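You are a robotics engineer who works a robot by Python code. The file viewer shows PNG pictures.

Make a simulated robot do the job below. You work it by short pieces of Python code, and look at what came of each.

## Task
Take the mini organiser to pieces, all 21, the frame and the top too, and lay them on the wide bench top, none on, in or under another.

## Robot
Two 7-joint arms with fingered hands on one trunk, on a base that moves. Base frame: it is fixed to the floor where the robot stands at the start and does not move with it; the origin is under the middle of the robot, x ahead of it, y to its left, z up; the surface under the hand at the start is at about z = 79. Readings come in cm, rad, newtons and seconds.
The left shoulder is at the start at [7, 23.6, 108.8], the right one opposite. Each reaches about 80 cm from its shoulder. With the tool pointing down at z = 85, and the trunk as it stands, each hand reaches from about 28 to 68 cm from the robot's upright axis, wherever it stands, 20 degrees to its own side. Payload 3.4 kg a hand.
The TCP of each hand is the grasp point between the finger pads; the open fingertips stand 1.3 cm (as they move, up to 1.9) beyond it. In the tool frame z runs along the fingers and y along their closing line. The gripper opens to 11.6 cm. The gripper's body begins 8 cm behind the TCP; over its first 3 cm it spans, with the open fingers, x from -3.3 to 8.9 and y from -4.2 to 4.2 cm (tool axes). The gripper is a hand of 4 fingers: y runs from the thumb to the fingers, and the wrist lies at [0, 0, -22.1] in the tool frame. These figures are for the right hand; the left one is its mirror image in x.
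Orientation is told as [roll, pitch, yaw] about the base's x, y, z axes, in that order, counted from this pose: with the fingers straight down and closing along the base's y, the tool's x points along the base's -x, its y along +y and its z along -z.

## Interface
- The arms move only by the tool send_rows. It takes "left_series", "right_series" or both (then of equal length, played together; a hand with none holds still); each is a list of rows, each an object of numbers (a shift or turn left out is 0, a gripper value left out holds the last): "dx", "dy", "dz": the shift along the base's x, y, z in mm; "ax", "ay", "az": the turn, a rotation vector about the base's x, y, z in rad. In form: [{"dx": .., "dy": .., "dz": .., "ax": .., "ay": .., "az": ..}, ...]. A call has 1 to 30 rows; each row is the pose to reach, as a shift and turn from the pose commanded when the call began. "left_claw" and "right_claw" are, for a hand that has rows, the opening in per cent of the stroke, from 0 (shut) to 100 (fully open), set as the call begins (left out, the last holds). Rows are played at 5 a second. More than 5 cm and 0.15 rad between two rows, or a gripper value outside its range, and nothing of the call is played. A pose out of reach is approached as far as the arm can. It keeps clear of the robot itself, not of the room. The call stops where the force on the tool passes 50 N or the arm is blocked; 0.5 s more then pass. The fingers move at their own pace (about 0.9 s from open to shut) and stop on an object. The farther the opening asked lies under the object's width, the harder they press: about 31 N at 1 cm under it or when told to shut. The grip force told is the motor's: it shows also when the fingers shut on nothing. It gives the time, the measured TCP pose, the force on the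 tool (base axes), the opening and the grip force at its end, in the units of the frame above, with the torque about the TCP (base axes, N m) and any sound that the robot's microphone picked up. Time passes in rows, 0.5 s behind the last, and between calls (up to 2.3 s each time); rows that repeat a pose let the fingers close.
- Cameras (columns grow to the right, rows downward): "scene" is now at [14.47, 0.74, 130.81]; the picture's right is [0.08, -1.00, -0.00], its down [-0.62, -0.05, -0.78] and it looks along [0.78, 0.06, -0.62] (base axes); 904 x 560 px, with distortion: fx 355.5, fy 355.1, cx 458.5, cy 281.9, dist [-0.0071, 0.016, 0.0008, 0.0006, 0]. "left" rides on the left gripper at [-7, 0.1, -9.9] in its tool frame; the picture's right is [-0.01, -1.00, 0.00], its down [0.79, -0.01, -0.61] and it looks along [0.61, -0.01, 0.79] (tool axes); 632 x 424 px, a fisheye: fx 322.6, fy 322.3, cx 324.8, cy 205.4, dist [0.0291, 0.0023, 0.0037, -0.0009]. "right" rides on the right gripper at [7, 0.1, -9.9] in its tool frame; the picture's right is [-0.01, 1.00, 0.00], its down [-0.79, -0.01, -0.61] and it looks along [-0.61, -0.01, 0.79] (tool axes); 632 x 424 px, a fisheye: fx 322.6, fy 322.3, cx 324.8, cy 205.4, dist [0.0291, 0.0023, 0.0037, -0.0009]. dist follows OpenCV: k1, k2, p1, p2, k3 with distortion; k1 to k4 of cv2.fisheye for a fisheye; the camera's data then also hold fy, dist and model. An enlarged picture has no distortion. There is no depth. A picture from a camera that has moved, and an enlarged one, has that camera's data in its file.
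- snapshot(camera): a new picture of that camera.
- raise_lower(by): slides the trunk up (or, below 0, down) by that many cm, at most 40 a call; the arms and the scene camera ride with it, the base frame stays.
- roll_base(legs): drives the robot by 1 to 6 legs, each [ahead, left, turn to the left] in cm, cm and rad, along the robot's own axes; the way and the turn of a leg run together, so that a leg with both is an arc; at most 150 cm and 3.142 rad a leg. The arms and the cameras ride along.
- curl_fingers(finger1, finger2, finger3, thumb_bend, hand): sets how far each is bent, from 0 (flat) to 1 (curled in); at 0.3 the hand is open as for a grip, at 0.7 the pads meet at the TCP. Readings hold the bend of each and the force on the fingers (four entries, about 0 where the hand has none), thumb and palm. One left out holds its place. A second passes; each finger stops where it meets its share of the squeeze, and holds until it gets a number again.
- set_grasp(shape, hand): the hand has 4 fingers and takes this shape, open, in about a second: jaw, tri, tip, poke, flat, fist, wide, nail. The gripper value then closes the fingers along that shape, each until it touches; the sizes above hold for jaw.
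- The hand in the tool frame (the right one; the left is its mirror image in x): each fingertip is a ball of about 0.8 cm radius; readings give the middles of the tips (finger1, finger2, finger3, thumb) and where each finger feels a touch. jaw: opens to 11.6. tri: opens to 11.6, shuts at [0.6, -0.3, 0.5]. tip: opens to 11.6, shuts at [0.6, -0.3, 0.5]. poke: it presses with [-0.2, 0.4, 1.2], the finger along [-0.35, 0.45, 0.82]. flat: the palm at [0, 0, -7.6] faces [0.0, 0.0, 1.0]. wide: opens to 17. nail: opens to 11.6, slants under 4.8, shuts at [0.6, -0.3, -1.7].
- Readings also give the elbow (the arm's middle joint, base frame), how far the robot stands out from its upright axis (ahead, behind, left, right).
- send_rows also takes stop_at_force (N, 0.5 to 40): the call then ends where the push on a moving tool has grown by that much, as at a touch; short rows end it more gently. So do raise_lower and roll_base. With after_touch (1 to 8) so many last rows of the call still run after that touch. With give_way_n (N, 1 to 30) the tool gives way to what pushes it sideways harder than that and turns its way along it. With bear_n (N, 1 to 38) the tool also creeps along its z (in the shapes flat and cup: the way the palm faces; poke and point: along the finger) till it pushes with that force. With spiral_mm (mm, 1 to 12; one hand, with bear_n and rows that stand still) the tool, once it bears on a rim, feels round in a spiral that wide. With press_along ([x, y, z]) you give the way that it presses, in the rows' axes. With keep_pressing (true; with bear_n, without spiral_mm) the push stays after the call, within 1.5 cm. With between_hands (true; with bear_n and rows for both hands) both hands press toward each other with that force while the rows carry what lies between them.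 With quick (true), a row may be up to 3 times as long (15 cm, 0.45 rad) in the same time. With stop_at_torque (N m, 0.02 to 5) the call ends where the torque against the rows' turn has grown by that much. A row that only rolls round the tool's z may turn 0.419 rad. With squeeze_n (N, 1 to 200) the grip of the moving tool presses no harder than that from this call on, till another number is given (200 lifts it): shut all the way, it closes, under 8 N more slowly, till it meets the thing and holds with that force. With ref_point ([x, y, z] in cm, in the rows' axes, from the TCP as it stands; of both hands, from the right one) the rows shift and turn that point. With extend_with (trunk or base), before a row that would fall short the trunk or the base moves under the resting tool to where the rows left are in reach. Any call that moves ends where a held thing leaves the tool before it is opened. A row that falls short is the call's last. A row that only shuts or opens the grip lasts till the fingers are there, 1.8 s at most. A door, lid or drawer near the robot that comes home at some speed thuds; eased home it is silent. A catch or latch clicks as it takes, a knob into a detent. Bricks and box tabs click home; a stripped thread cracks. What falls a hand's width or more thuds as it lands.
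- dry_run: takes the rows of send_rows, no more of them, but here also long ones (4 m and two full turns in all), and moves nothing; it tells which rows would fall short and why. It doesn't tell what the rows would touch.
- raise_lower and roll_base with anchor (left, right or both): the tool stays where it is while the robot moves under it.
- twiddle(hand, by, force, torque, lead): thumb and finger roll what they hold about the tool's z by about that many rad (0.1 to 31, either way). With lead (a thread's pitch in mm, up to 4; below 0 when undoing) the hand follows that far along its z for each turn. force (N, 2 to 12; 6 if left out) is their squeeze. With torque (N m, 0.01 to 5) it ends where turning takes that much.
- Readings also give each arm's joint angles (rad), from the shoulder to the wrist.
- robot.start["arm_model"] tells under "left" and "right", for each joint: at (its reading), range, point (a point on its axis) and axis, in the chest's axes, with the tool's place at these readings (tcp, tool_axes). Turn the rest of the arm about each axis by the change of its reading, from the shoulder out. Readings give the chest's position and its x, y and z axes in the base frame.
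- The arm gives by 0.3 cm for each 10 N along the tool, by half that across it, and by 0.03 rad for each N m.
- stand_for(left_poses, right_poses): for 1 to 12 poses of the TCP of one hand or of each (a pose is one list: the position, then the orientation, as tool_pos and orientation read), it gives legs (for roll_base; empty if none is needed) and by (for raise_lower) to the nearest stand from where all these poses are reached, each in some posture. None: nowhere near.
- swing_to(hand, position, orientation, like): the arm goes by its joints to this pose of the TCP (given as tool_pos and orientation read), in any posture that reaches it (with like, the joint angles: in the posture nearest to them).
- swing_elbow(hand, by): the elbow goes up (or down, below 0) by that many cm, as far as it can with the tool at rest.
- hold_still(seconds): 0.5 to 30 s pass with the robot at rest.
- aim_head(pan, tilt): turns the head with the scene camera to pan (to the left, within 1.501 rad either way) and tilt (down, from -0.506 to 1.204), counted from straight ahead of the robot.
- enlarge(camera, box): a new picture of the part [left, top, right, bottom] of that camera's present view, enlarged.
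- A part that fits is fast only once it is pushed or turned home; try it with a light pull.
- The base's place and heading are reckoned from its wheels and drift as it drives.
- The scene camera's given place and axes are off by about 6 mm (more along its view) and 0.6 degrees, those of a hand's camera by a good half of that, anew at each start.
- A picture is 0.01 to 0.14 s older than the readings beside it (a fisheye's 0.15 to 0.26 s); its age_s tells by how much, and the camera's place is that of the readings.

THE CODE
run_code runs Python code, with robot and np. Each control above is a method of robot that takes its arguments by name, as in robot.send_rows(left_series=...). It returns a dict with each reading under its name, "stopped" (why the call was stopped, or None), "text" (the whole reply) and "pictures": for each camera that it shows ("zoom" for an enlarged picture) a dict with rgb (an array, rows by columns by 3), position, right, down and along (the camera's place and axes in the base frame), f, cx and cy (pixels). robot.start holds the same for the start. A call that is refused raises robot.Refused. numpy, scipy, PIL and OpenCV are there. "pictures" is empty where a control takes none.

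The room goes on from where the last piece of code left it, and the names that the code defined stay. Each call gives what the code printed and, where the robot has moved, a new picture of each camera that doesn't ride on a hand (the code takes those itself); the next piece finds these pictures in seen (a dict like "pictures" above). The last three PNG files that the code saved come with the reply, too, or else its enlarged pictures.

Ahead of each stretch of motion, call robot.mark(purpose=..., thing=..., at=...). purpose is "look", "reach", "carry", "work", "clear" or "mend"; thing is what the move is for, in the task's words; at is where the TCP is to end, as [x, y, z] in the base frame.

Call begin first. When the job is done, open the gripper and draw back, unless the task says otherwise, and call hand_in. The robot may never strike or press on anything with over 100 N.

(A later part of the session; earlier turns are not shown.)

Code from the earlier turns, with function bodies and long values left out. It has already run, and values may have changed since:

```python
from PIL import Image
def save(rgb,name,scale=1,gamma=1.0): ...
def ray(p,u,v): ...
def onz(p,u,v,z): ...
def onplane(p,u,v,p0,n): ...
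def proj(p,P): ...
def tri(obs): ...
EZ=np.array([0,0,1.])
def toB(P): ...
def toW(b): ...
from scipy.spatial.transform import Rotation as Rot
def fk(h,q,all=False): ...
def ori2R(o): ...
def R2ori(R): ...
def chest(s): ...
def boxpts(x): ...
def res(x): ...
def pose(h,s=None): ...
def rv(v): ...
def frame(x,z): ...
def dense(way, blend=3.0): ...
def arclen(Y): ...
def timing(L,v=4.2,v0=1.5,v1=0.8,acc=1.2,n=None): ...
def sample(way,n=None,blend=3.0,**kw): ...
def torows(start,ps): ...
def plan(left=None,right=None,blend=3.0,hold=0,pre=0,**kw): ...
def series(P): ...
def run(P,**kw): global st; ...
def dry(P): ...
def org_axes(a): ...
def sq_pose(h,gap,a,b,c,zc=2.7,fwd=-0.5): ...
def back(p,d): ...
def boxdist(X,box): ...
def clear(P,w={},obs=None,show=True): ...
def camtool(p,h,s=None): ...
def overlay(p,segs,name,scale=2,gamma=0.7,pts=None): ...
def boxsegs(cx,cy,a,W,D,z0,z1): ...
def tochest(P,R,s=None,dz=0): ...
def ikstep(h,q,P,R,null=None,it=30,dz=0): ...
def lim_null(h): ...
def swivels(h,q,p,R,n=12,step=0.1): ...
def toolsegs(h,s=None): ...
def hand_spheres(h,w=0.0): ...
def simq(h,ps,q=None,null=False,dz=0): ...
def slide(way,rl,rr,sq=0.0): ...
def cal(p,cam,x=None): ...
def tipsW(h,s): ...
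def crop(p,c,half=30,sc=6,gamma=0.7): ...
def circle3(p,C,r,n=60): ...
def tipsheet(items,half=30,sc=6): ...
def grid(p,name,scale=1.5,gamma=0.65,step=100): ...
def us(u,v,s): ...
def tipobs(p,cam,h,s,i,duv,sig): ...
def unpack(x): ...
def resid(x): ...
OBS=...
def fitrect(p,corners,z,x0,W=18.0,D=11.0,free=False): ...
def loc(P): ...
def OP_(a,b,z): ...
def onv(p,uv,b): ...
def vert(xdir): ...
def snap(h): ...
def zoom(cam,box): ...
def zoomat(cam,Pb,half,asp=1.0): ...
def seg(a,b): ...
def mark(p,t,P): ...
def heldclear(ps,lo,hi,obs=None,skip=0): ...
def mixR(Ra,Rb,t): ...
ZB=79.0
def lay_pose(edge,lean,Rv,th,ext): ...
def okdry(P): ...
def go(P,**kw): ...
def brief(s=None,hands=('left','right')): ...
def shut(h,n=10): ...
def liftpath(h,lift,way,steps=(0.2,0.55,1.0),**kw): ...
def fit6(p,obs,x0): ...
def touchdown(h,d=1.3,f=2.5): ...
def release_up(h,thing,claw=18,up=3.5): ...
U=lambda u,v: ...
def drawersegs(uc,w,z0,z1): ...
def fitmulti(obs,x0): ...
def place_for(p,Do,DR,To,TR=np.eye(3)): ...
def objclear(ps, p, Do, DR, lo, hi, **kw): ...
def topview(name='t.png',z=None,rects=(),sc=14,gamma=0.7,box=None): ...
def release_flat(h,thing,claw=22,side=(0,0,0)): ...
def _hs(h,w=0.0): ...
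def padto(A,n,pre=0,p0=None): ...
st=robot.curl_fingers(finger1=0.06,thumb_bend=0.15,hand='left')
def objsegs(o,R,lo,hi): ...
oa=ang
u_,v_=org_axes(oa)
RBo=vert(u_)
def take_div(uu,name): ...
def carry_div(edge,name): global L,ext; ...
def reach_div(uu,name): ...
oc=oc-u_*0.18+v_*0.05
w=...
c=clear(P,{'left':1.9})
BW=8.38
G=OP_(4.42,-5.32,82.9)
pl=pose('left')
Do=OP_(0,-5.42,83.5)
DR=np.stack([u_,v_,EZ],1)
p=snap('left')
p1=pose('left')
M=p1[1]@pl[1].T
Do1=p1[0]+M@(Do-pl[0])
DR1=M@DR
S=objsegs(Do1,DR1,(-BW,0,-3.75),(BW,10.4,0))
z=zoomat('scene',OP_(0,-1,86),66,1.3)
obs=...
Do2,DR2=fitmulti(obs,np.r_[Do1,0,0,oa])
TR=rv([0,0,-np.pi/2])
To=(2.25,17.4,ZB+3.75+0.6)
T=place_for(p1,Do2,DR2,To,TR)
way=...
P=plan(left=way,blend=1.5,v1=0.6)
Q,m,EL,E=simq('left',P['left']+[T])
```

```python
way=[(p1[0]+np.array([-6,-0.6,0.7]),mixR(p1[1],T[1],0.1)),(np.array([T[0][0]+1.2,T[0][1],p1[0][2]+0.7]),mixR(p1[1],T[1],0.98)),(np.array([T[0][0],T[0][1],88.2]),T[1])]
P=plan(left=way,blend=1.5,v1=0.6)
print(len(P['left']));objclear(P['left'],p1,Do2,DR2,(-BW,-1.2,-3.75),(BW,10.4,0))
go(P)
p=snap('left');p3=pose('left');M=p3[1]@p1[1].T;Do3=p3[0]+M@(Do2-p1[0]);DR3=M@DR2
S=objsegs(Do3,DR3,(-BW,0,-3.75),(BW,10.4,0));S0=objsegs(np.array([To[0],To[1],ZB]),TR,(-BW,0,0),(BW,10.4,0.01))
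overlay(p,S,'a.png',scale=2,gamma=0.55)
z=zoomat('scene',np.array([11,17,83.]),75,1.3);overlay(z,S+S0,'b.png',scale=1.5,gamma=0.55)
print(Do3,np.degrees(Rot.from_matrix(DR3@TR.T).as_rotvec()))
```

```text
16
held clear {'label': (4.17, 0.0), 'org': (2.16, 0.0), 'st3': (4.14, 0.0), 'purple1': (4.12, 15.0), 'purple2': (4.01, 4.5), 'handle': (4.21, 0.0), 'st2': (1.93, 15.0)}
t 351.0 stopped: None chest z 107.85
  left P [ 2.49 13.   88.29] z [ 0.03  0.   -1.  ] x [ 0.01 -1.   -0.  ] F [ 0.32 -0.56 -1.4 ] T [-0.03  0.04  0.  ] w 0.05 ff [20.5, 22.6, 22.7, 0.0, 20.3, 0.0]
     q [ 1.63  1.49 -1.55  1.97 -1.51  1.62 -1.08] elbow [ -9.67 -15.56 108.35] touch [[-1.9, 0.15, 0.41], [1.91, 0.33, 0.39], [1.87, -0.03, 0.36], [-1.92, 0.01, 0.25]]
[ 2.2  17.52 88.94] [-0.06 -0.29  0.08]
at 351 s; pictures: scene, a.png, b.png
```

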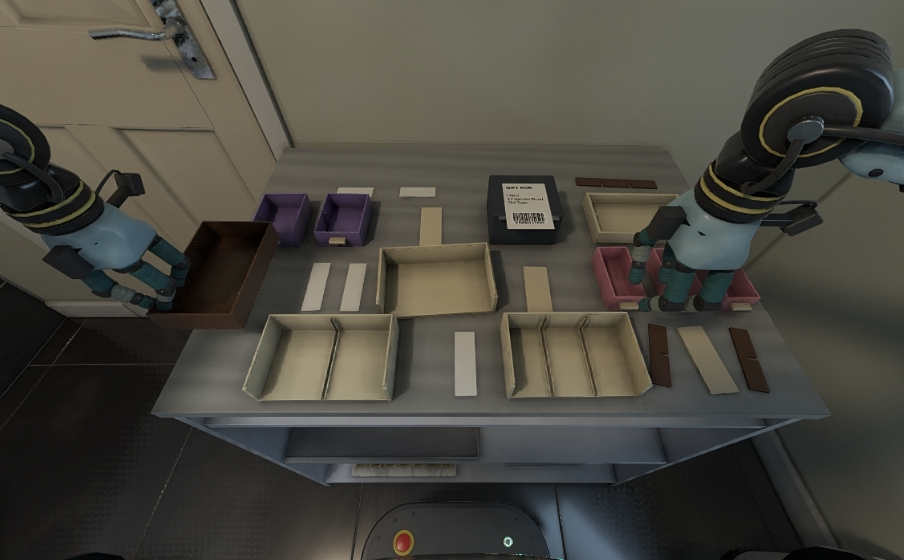

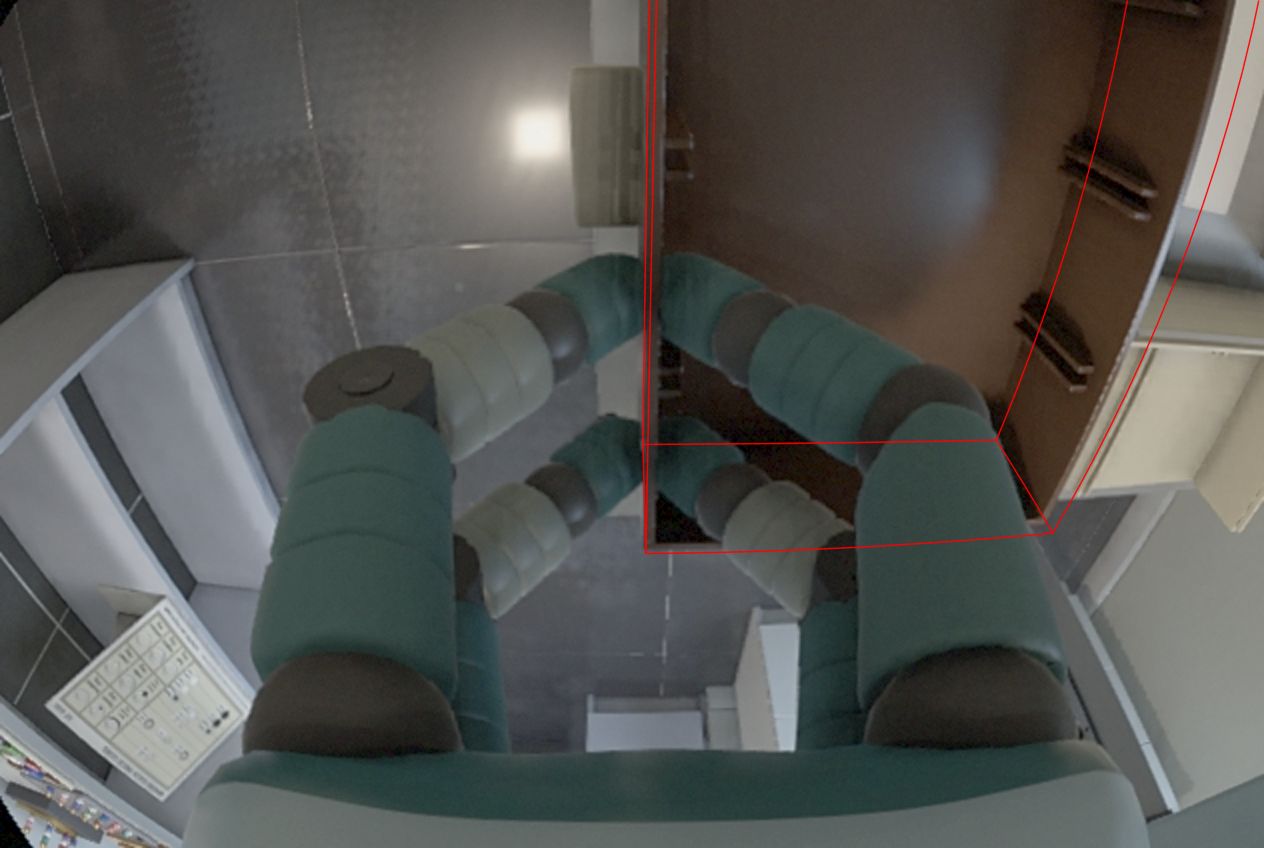

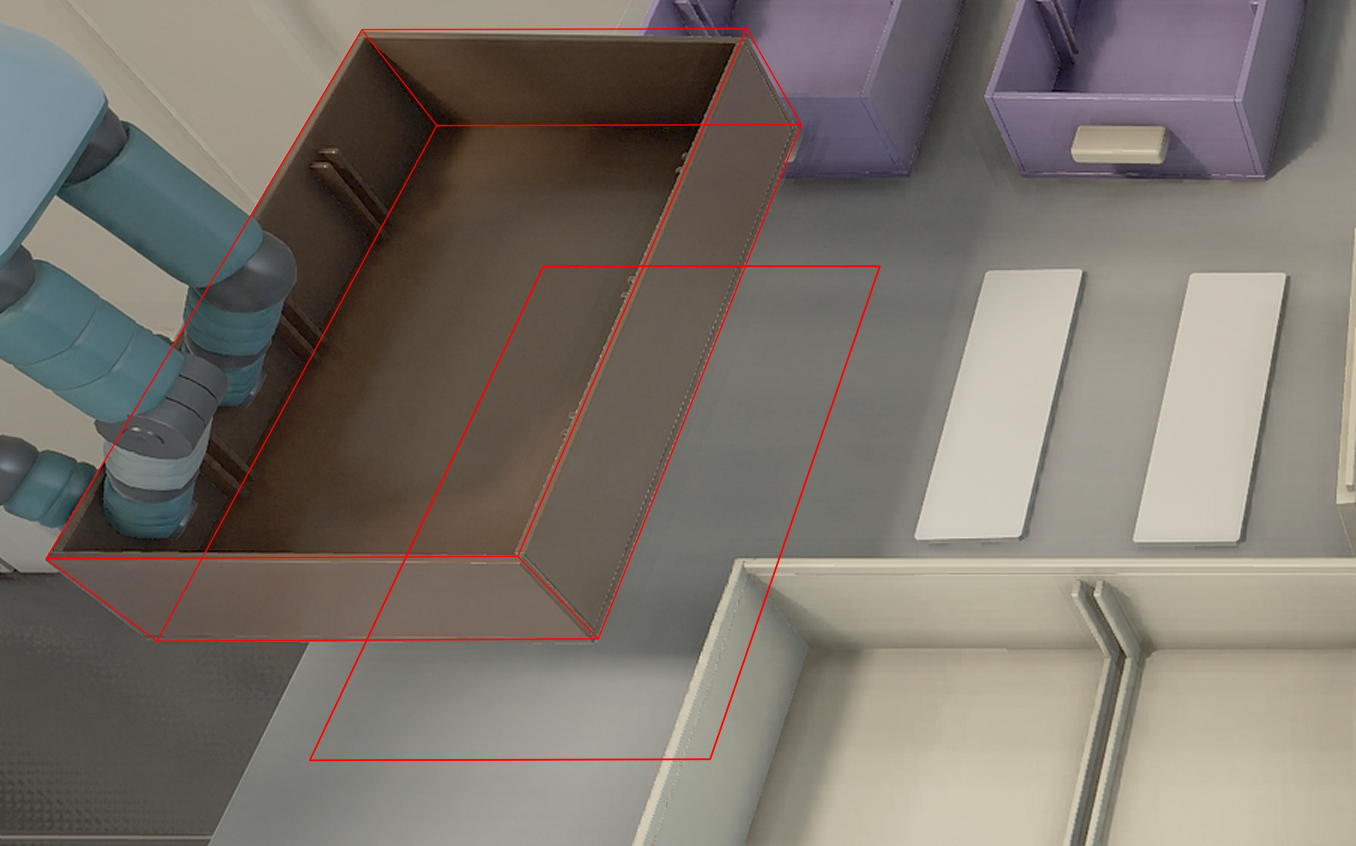

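```python
print(toB(onz(z,*U(735,560),84.1)))
T=place_for(p3,Do3,DR3,To,TR)
go({'left':[(p3[0]+(T[0]-p3[0])*t,mixR(p3[1],T[1],t)) for t in (0.18,0.45,0.72,0.91,1.0)]})
touchdown('left',1.3,2.5)
assert st['stopped'] is not None
release_up('left','brown drawer',claw=12,up=3.8)
topview()
```

```text
[14.51 12.01 84.1 ]
t 352.5 stopped: None chest z 107.85
  left P [ 2.47 12.84 82.83] z [ 0.03  0.   -1.  ] x [ 0.01 -1.   -0.  ] F [-1.04 -0.45 -1.6 ] T [-0.05  0.06  0.02] w 0.05 ff [20.6, 22.4, 22.7, 0.0, 20.4, 0.1]
     q [ 1.52  1.49 -1.61  1.97 -1.59  1.47 -1.08] elbow [ -9.6  -15.56 107.53] touch [[-1.91, 0.21, 0.43], [1.96, 0.29, 0.39], [1.93, 0.01, 0.43], [-1.94, -0.01, 0.33]]
t 353.9 stopped: stopped in row 5 (left hand): the force on the tool changed by as much as was asked; the commanded pose now lies on the row's line, as far along as the tool got chest z 107.85
  left P [ 2.53 12.84 82.11] z [ 0.03  0.01 -1.  ] x [ 0.01 -1.   -0.  ] F [ 0.82 -0.11 -0.2 ] T [ 0.01 -0.04  0.03] w 0.06 ff [20.5, 23.1, 23.5, 0.0, 19.9, 0.1]
     q [ 1.51  1.49 -1.61  1.97 -1.6   1.46 -1.08] elbow [ -9.75 -15.47 107.73] touch [[-1.91, 0.21, 0.41], [1.99, 0.25, 0.41], [1.96, -0.05, 0.42], [-1.89, -0.05, 0.28]]
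  >> stopped in row 5 (left hand): the force on the tool changed by as much as was asked; the commanded pose now lies on the row's line, as far along as the tool got
touch height 3.1099999999999994
t 356.1 stopped: None chest z 107.85
  left P [ 2.43 12.83 85.94] z [ 0.03  0.01 -1.  ] x [ 0.01 -1.   -0.01] F [-0.35 -0.08  0.  ] T [-0.03  0.01  0.04] w 2.07 ff [0.0, 0.0, 0.1, 0.0, 0.0, 0.1]
     q [ 1.56  1.5  -1.55  1.98 -1.55  1.56 -1.08] elbow [ -9.58 -15.87 107.78] touch None
at 356 s; pictures: scene, t.png
```

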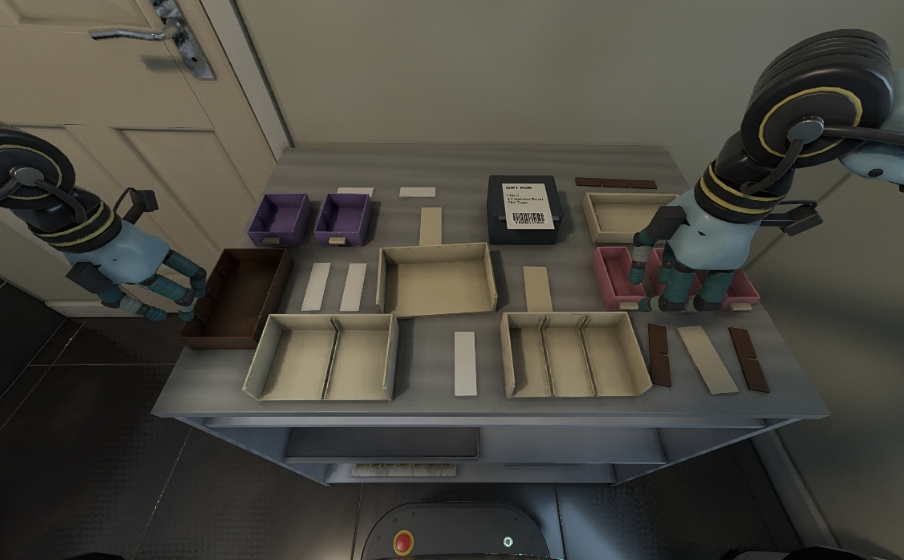

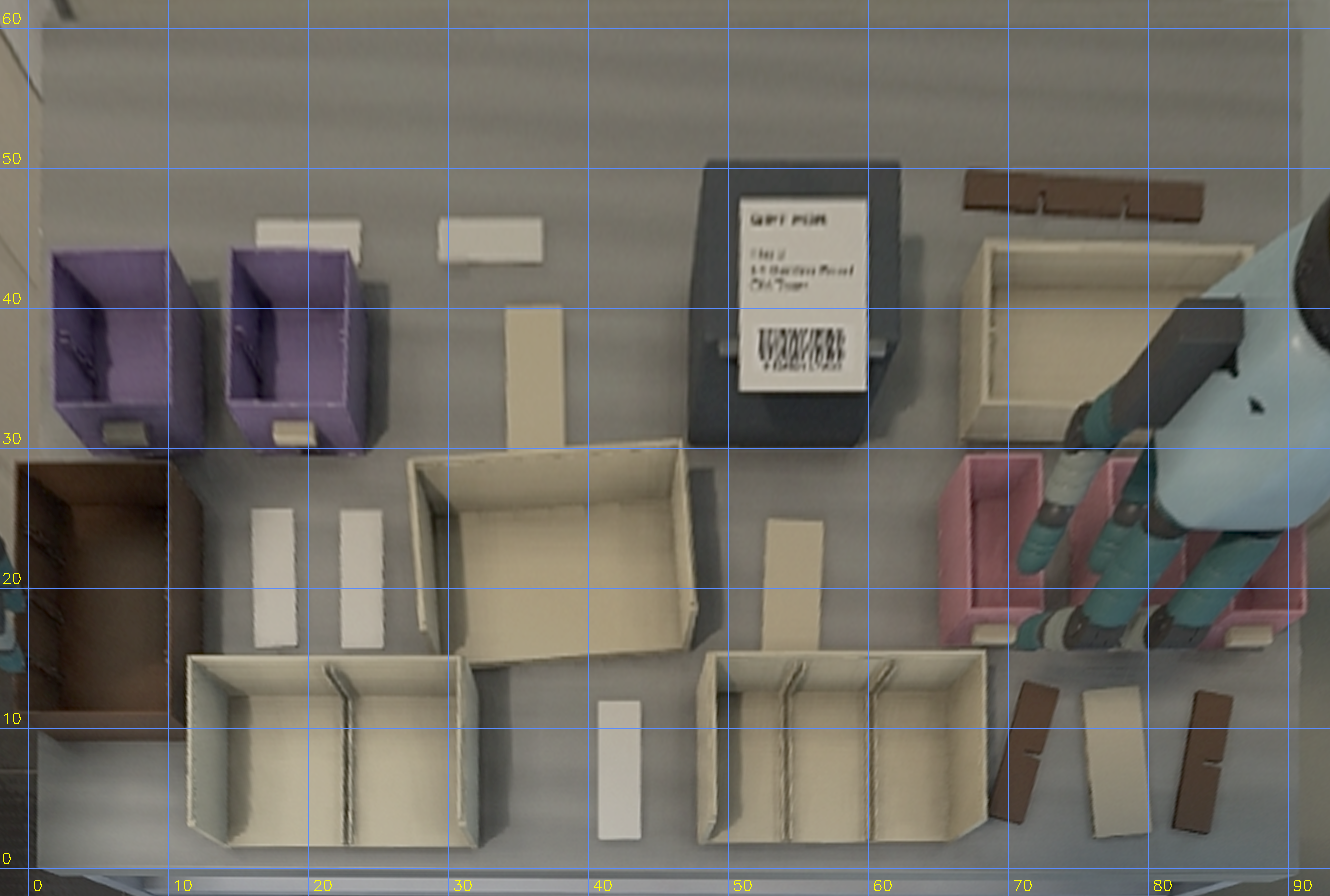

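```python
pl=pose('left');pr=pose('right')
P=plan(left=[(pl[0]+np.array([0,-2.5,8.5]),pl[1])],right=[(pr[0]+np.array([-1.5,-1.5,3.5]),pr[1])],v1=0.8)
clear(P,{'left':11.6,'right':11.6})
mark('clear','the laid-out pieces',P['left'][-1][0])
go(P,left_claw=70,right_claw=100)
z1=zoom('scene',[140,170,520,420]);overlay(z1,[],'a.png',scale=1.5,gamma=0.6)
z2=zoom('scene',[470,160,850,420]);overlay(z2,[],'b.png',scale=1.5,gamma=0.6)
p2=snap('right');overlay(p2,[],'c.png',scale=2,gamma=0.6)
```

```text
clear {'left:st2': (5.12, 0), 'hands': (47.7, 4)}
t 358.3 stopped: None chest z 107.85
  left P [ 2.47 10.36 94.44] z [ 0.03  0.   -1.  ] x [ 0.01 -1.   -0.  ] F [ 0.21 -0.3   0.5 ] T [-0.   -0.01 -0.02] w 12.04 ff [0.0, 0.0, 0.0, 0.1, 0.0, 0.0]
     q [ 1.67  1.54 -1.39  2.03 -1.42  1.8  -1.05] elbow [ -9.56 -17.23 108.78] touch None
  right P [63.53  8.61 96.46] z [ 0.  0. -1.] x [1. 0. 0.] F [-0.43 -0.26  0.1 ] T [ 0.03 -0.01  0.01] w 11.58 ff [0.0, 0.0, 0.1, 0.1, 0.1, 0.1]
     q [ 2.25  1.14 -1.92  2.23 -1.19  1.63  1.05] elbow [ 88.54  -9.26 116.21] touch None
at 358 s; pictures: scene, a.png, b.png, c.png
```

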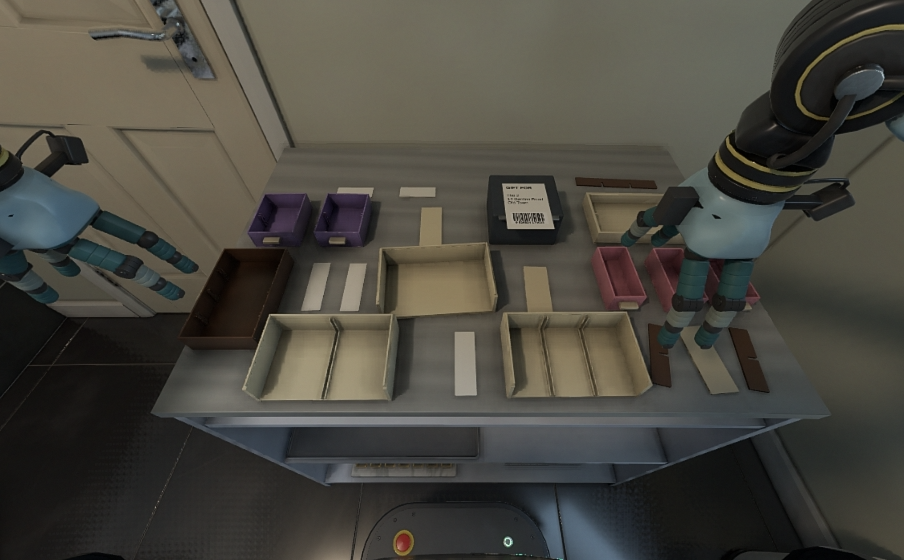

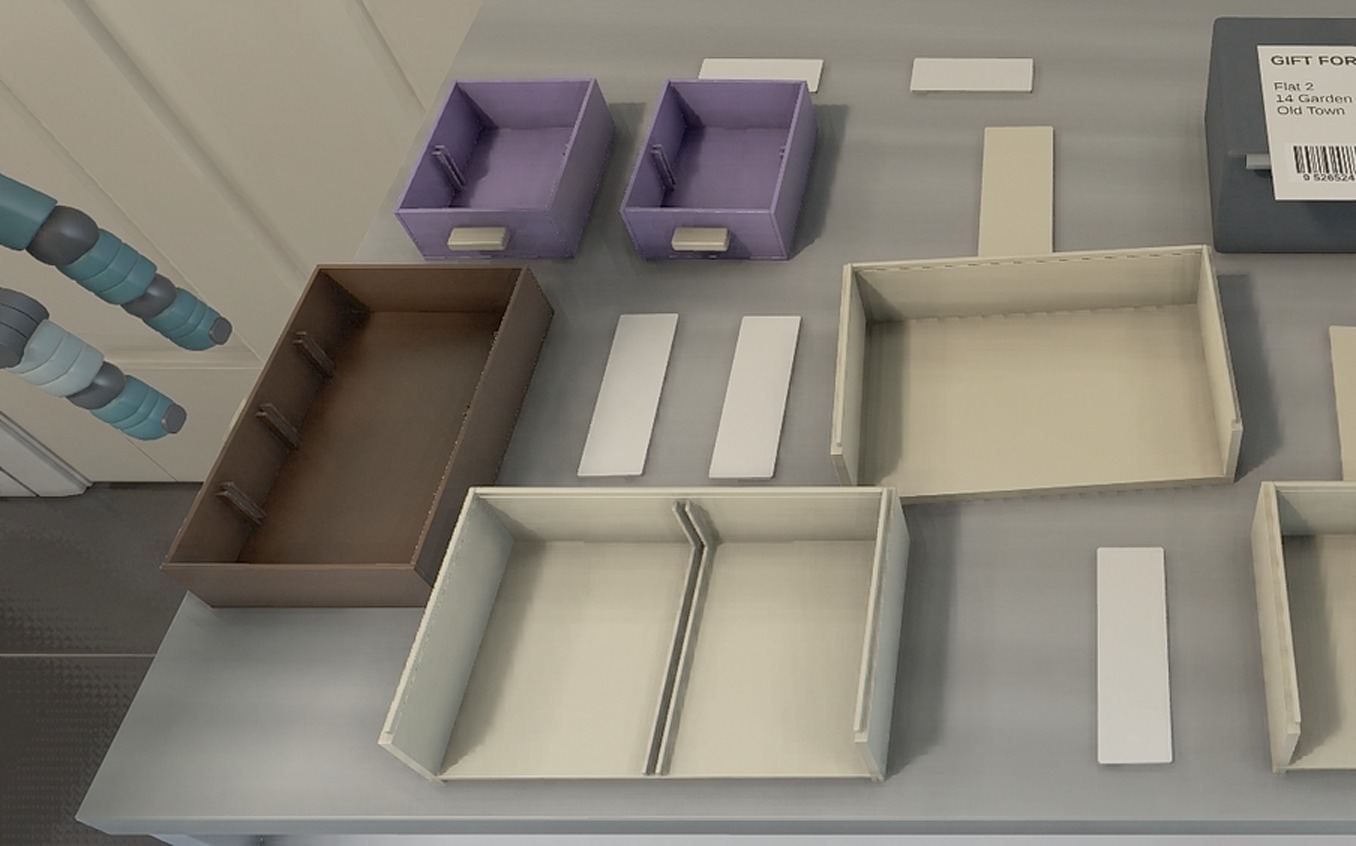

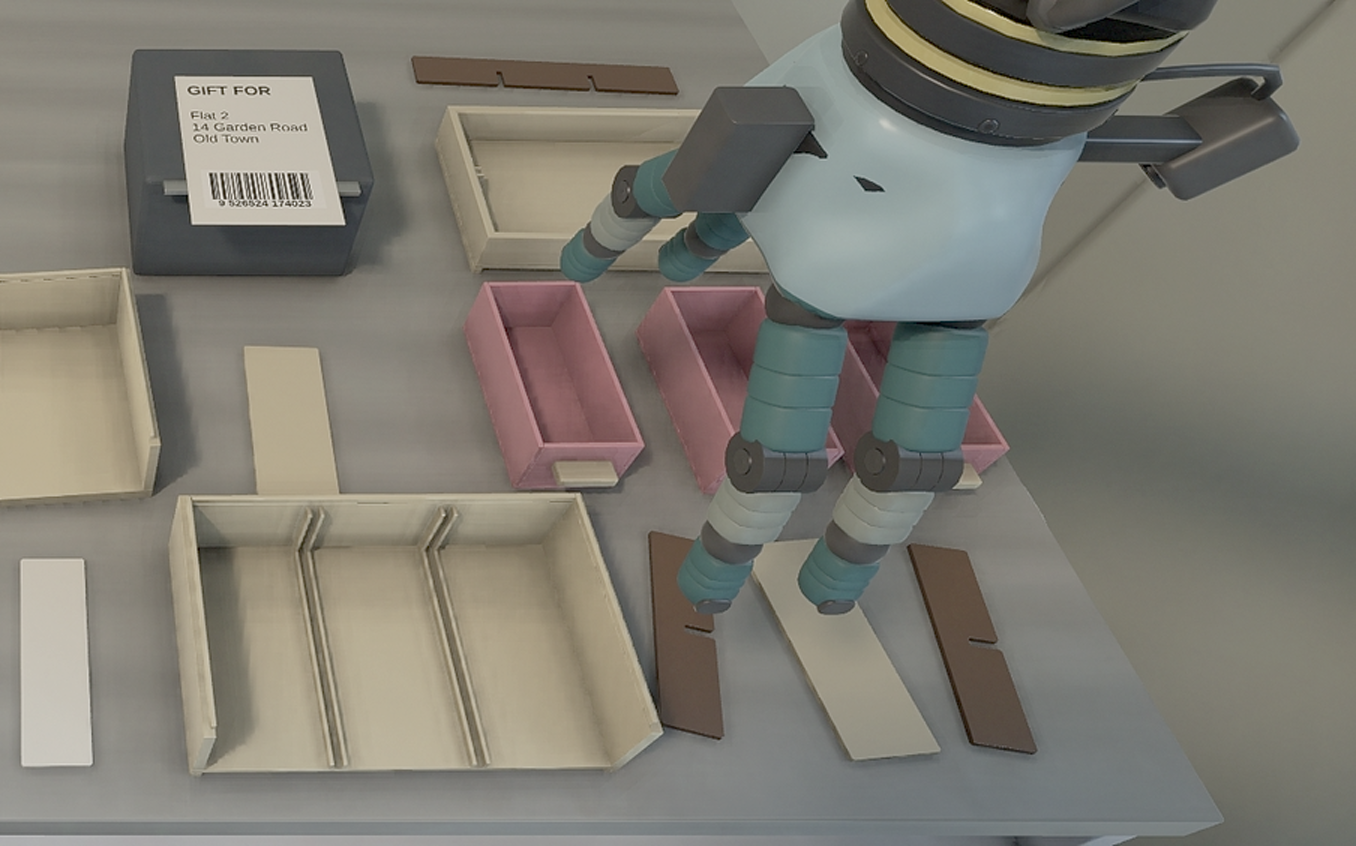

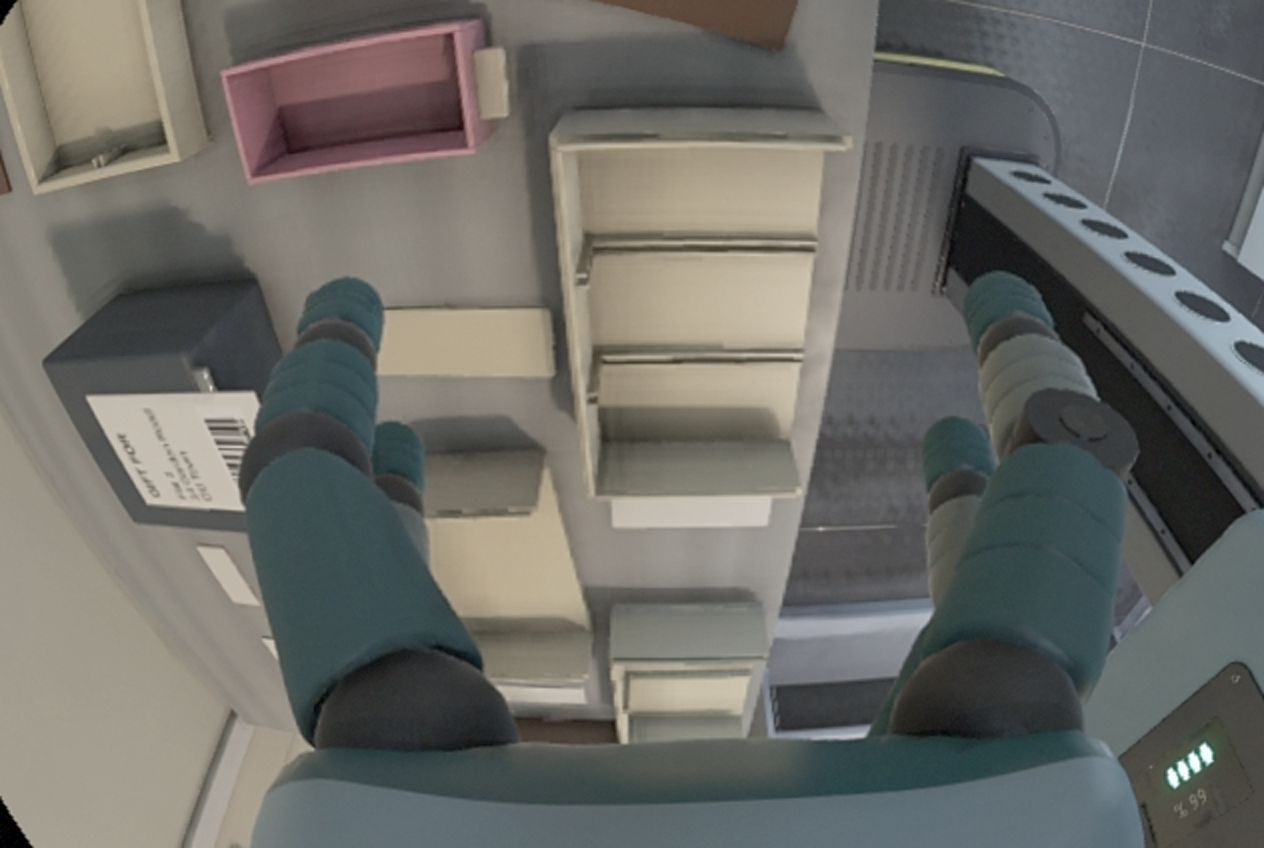

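```python
p=snap('left');overlay(p,[],'a.png',scale=2,gamma=0.6)
zz=zoom('left',[15,290,135,405]);overlay(zz,[],'b.png',scale=2,gamma=0.8)
s0=robot.start['pictures']['scene'];Image.fromarray(s0['rgb']).save('c.png')
```

```text
at 358 s; pictures: a.png, b.png, c.png
```

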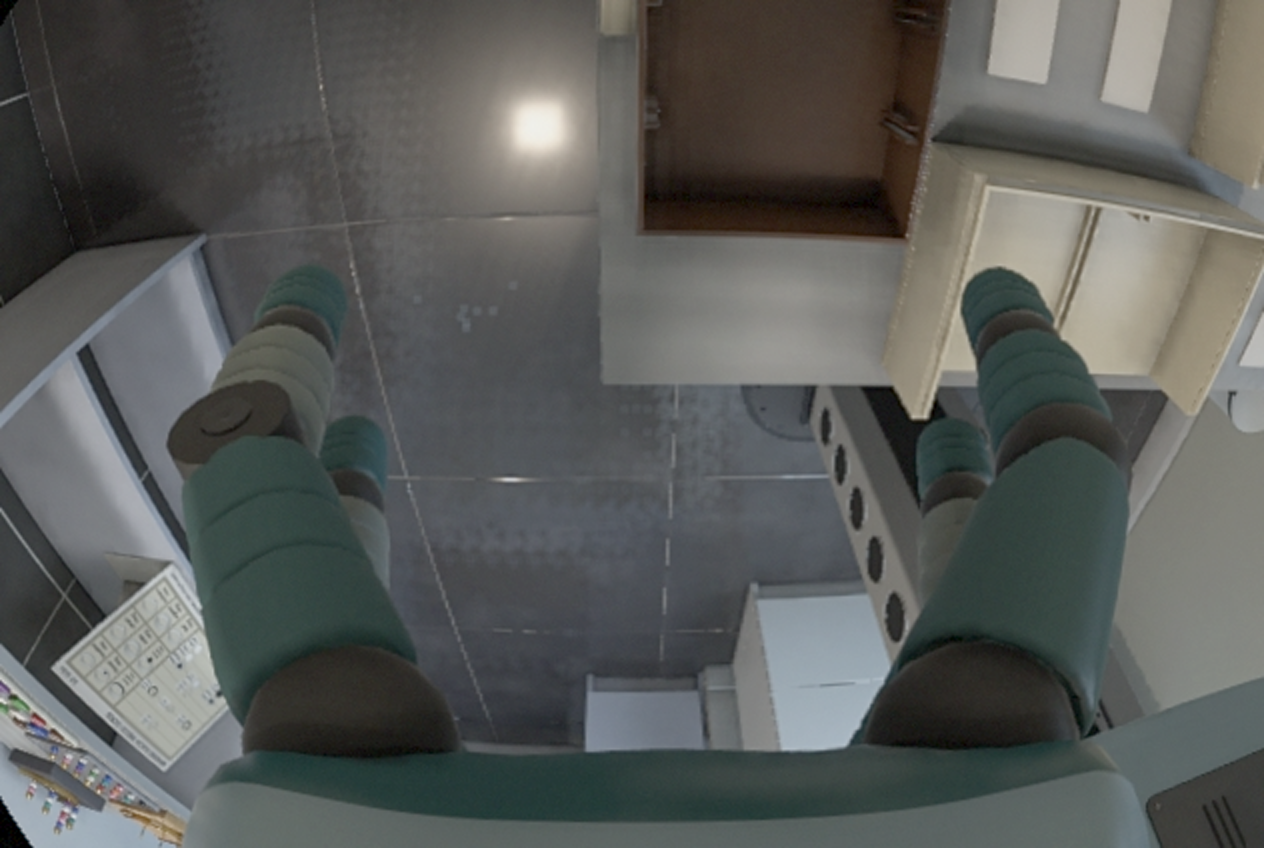

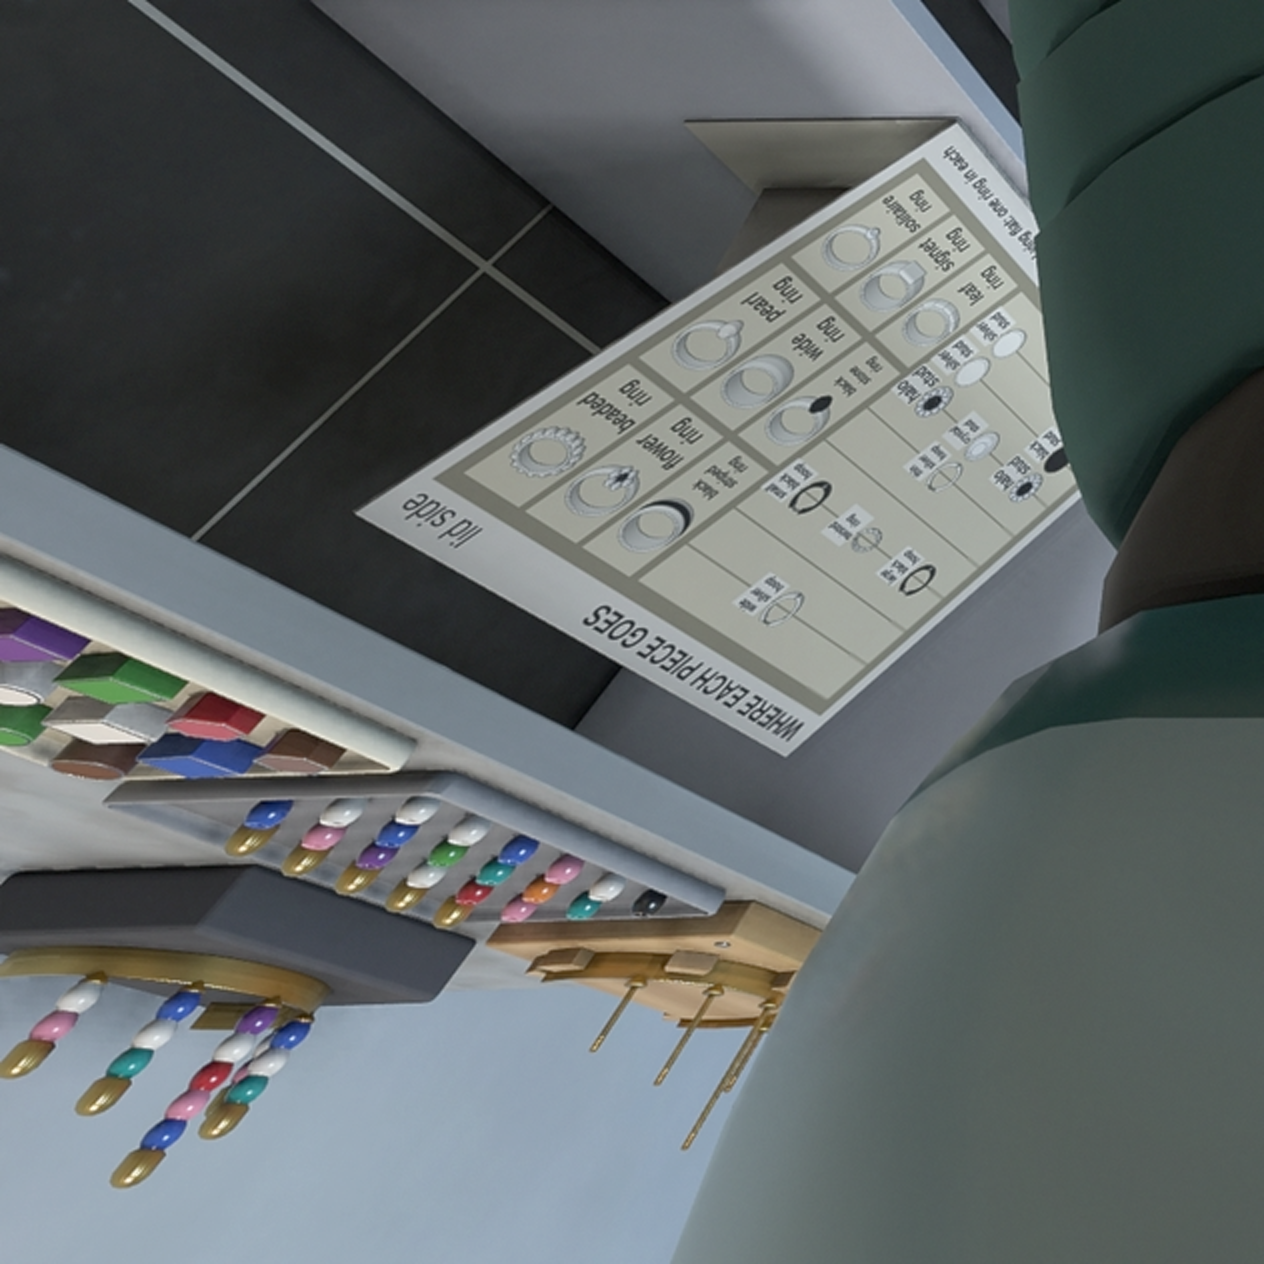

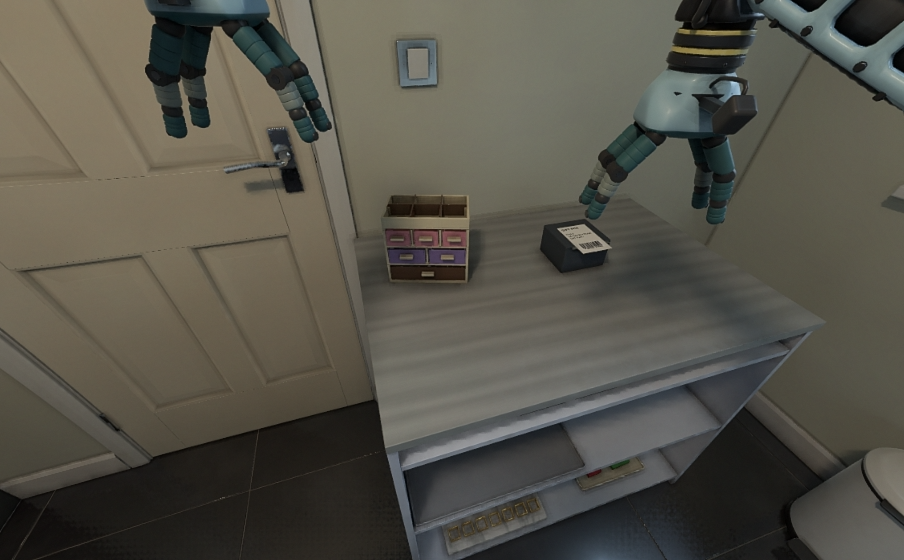

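Request:
hand_in()

```text
Handed in.
```

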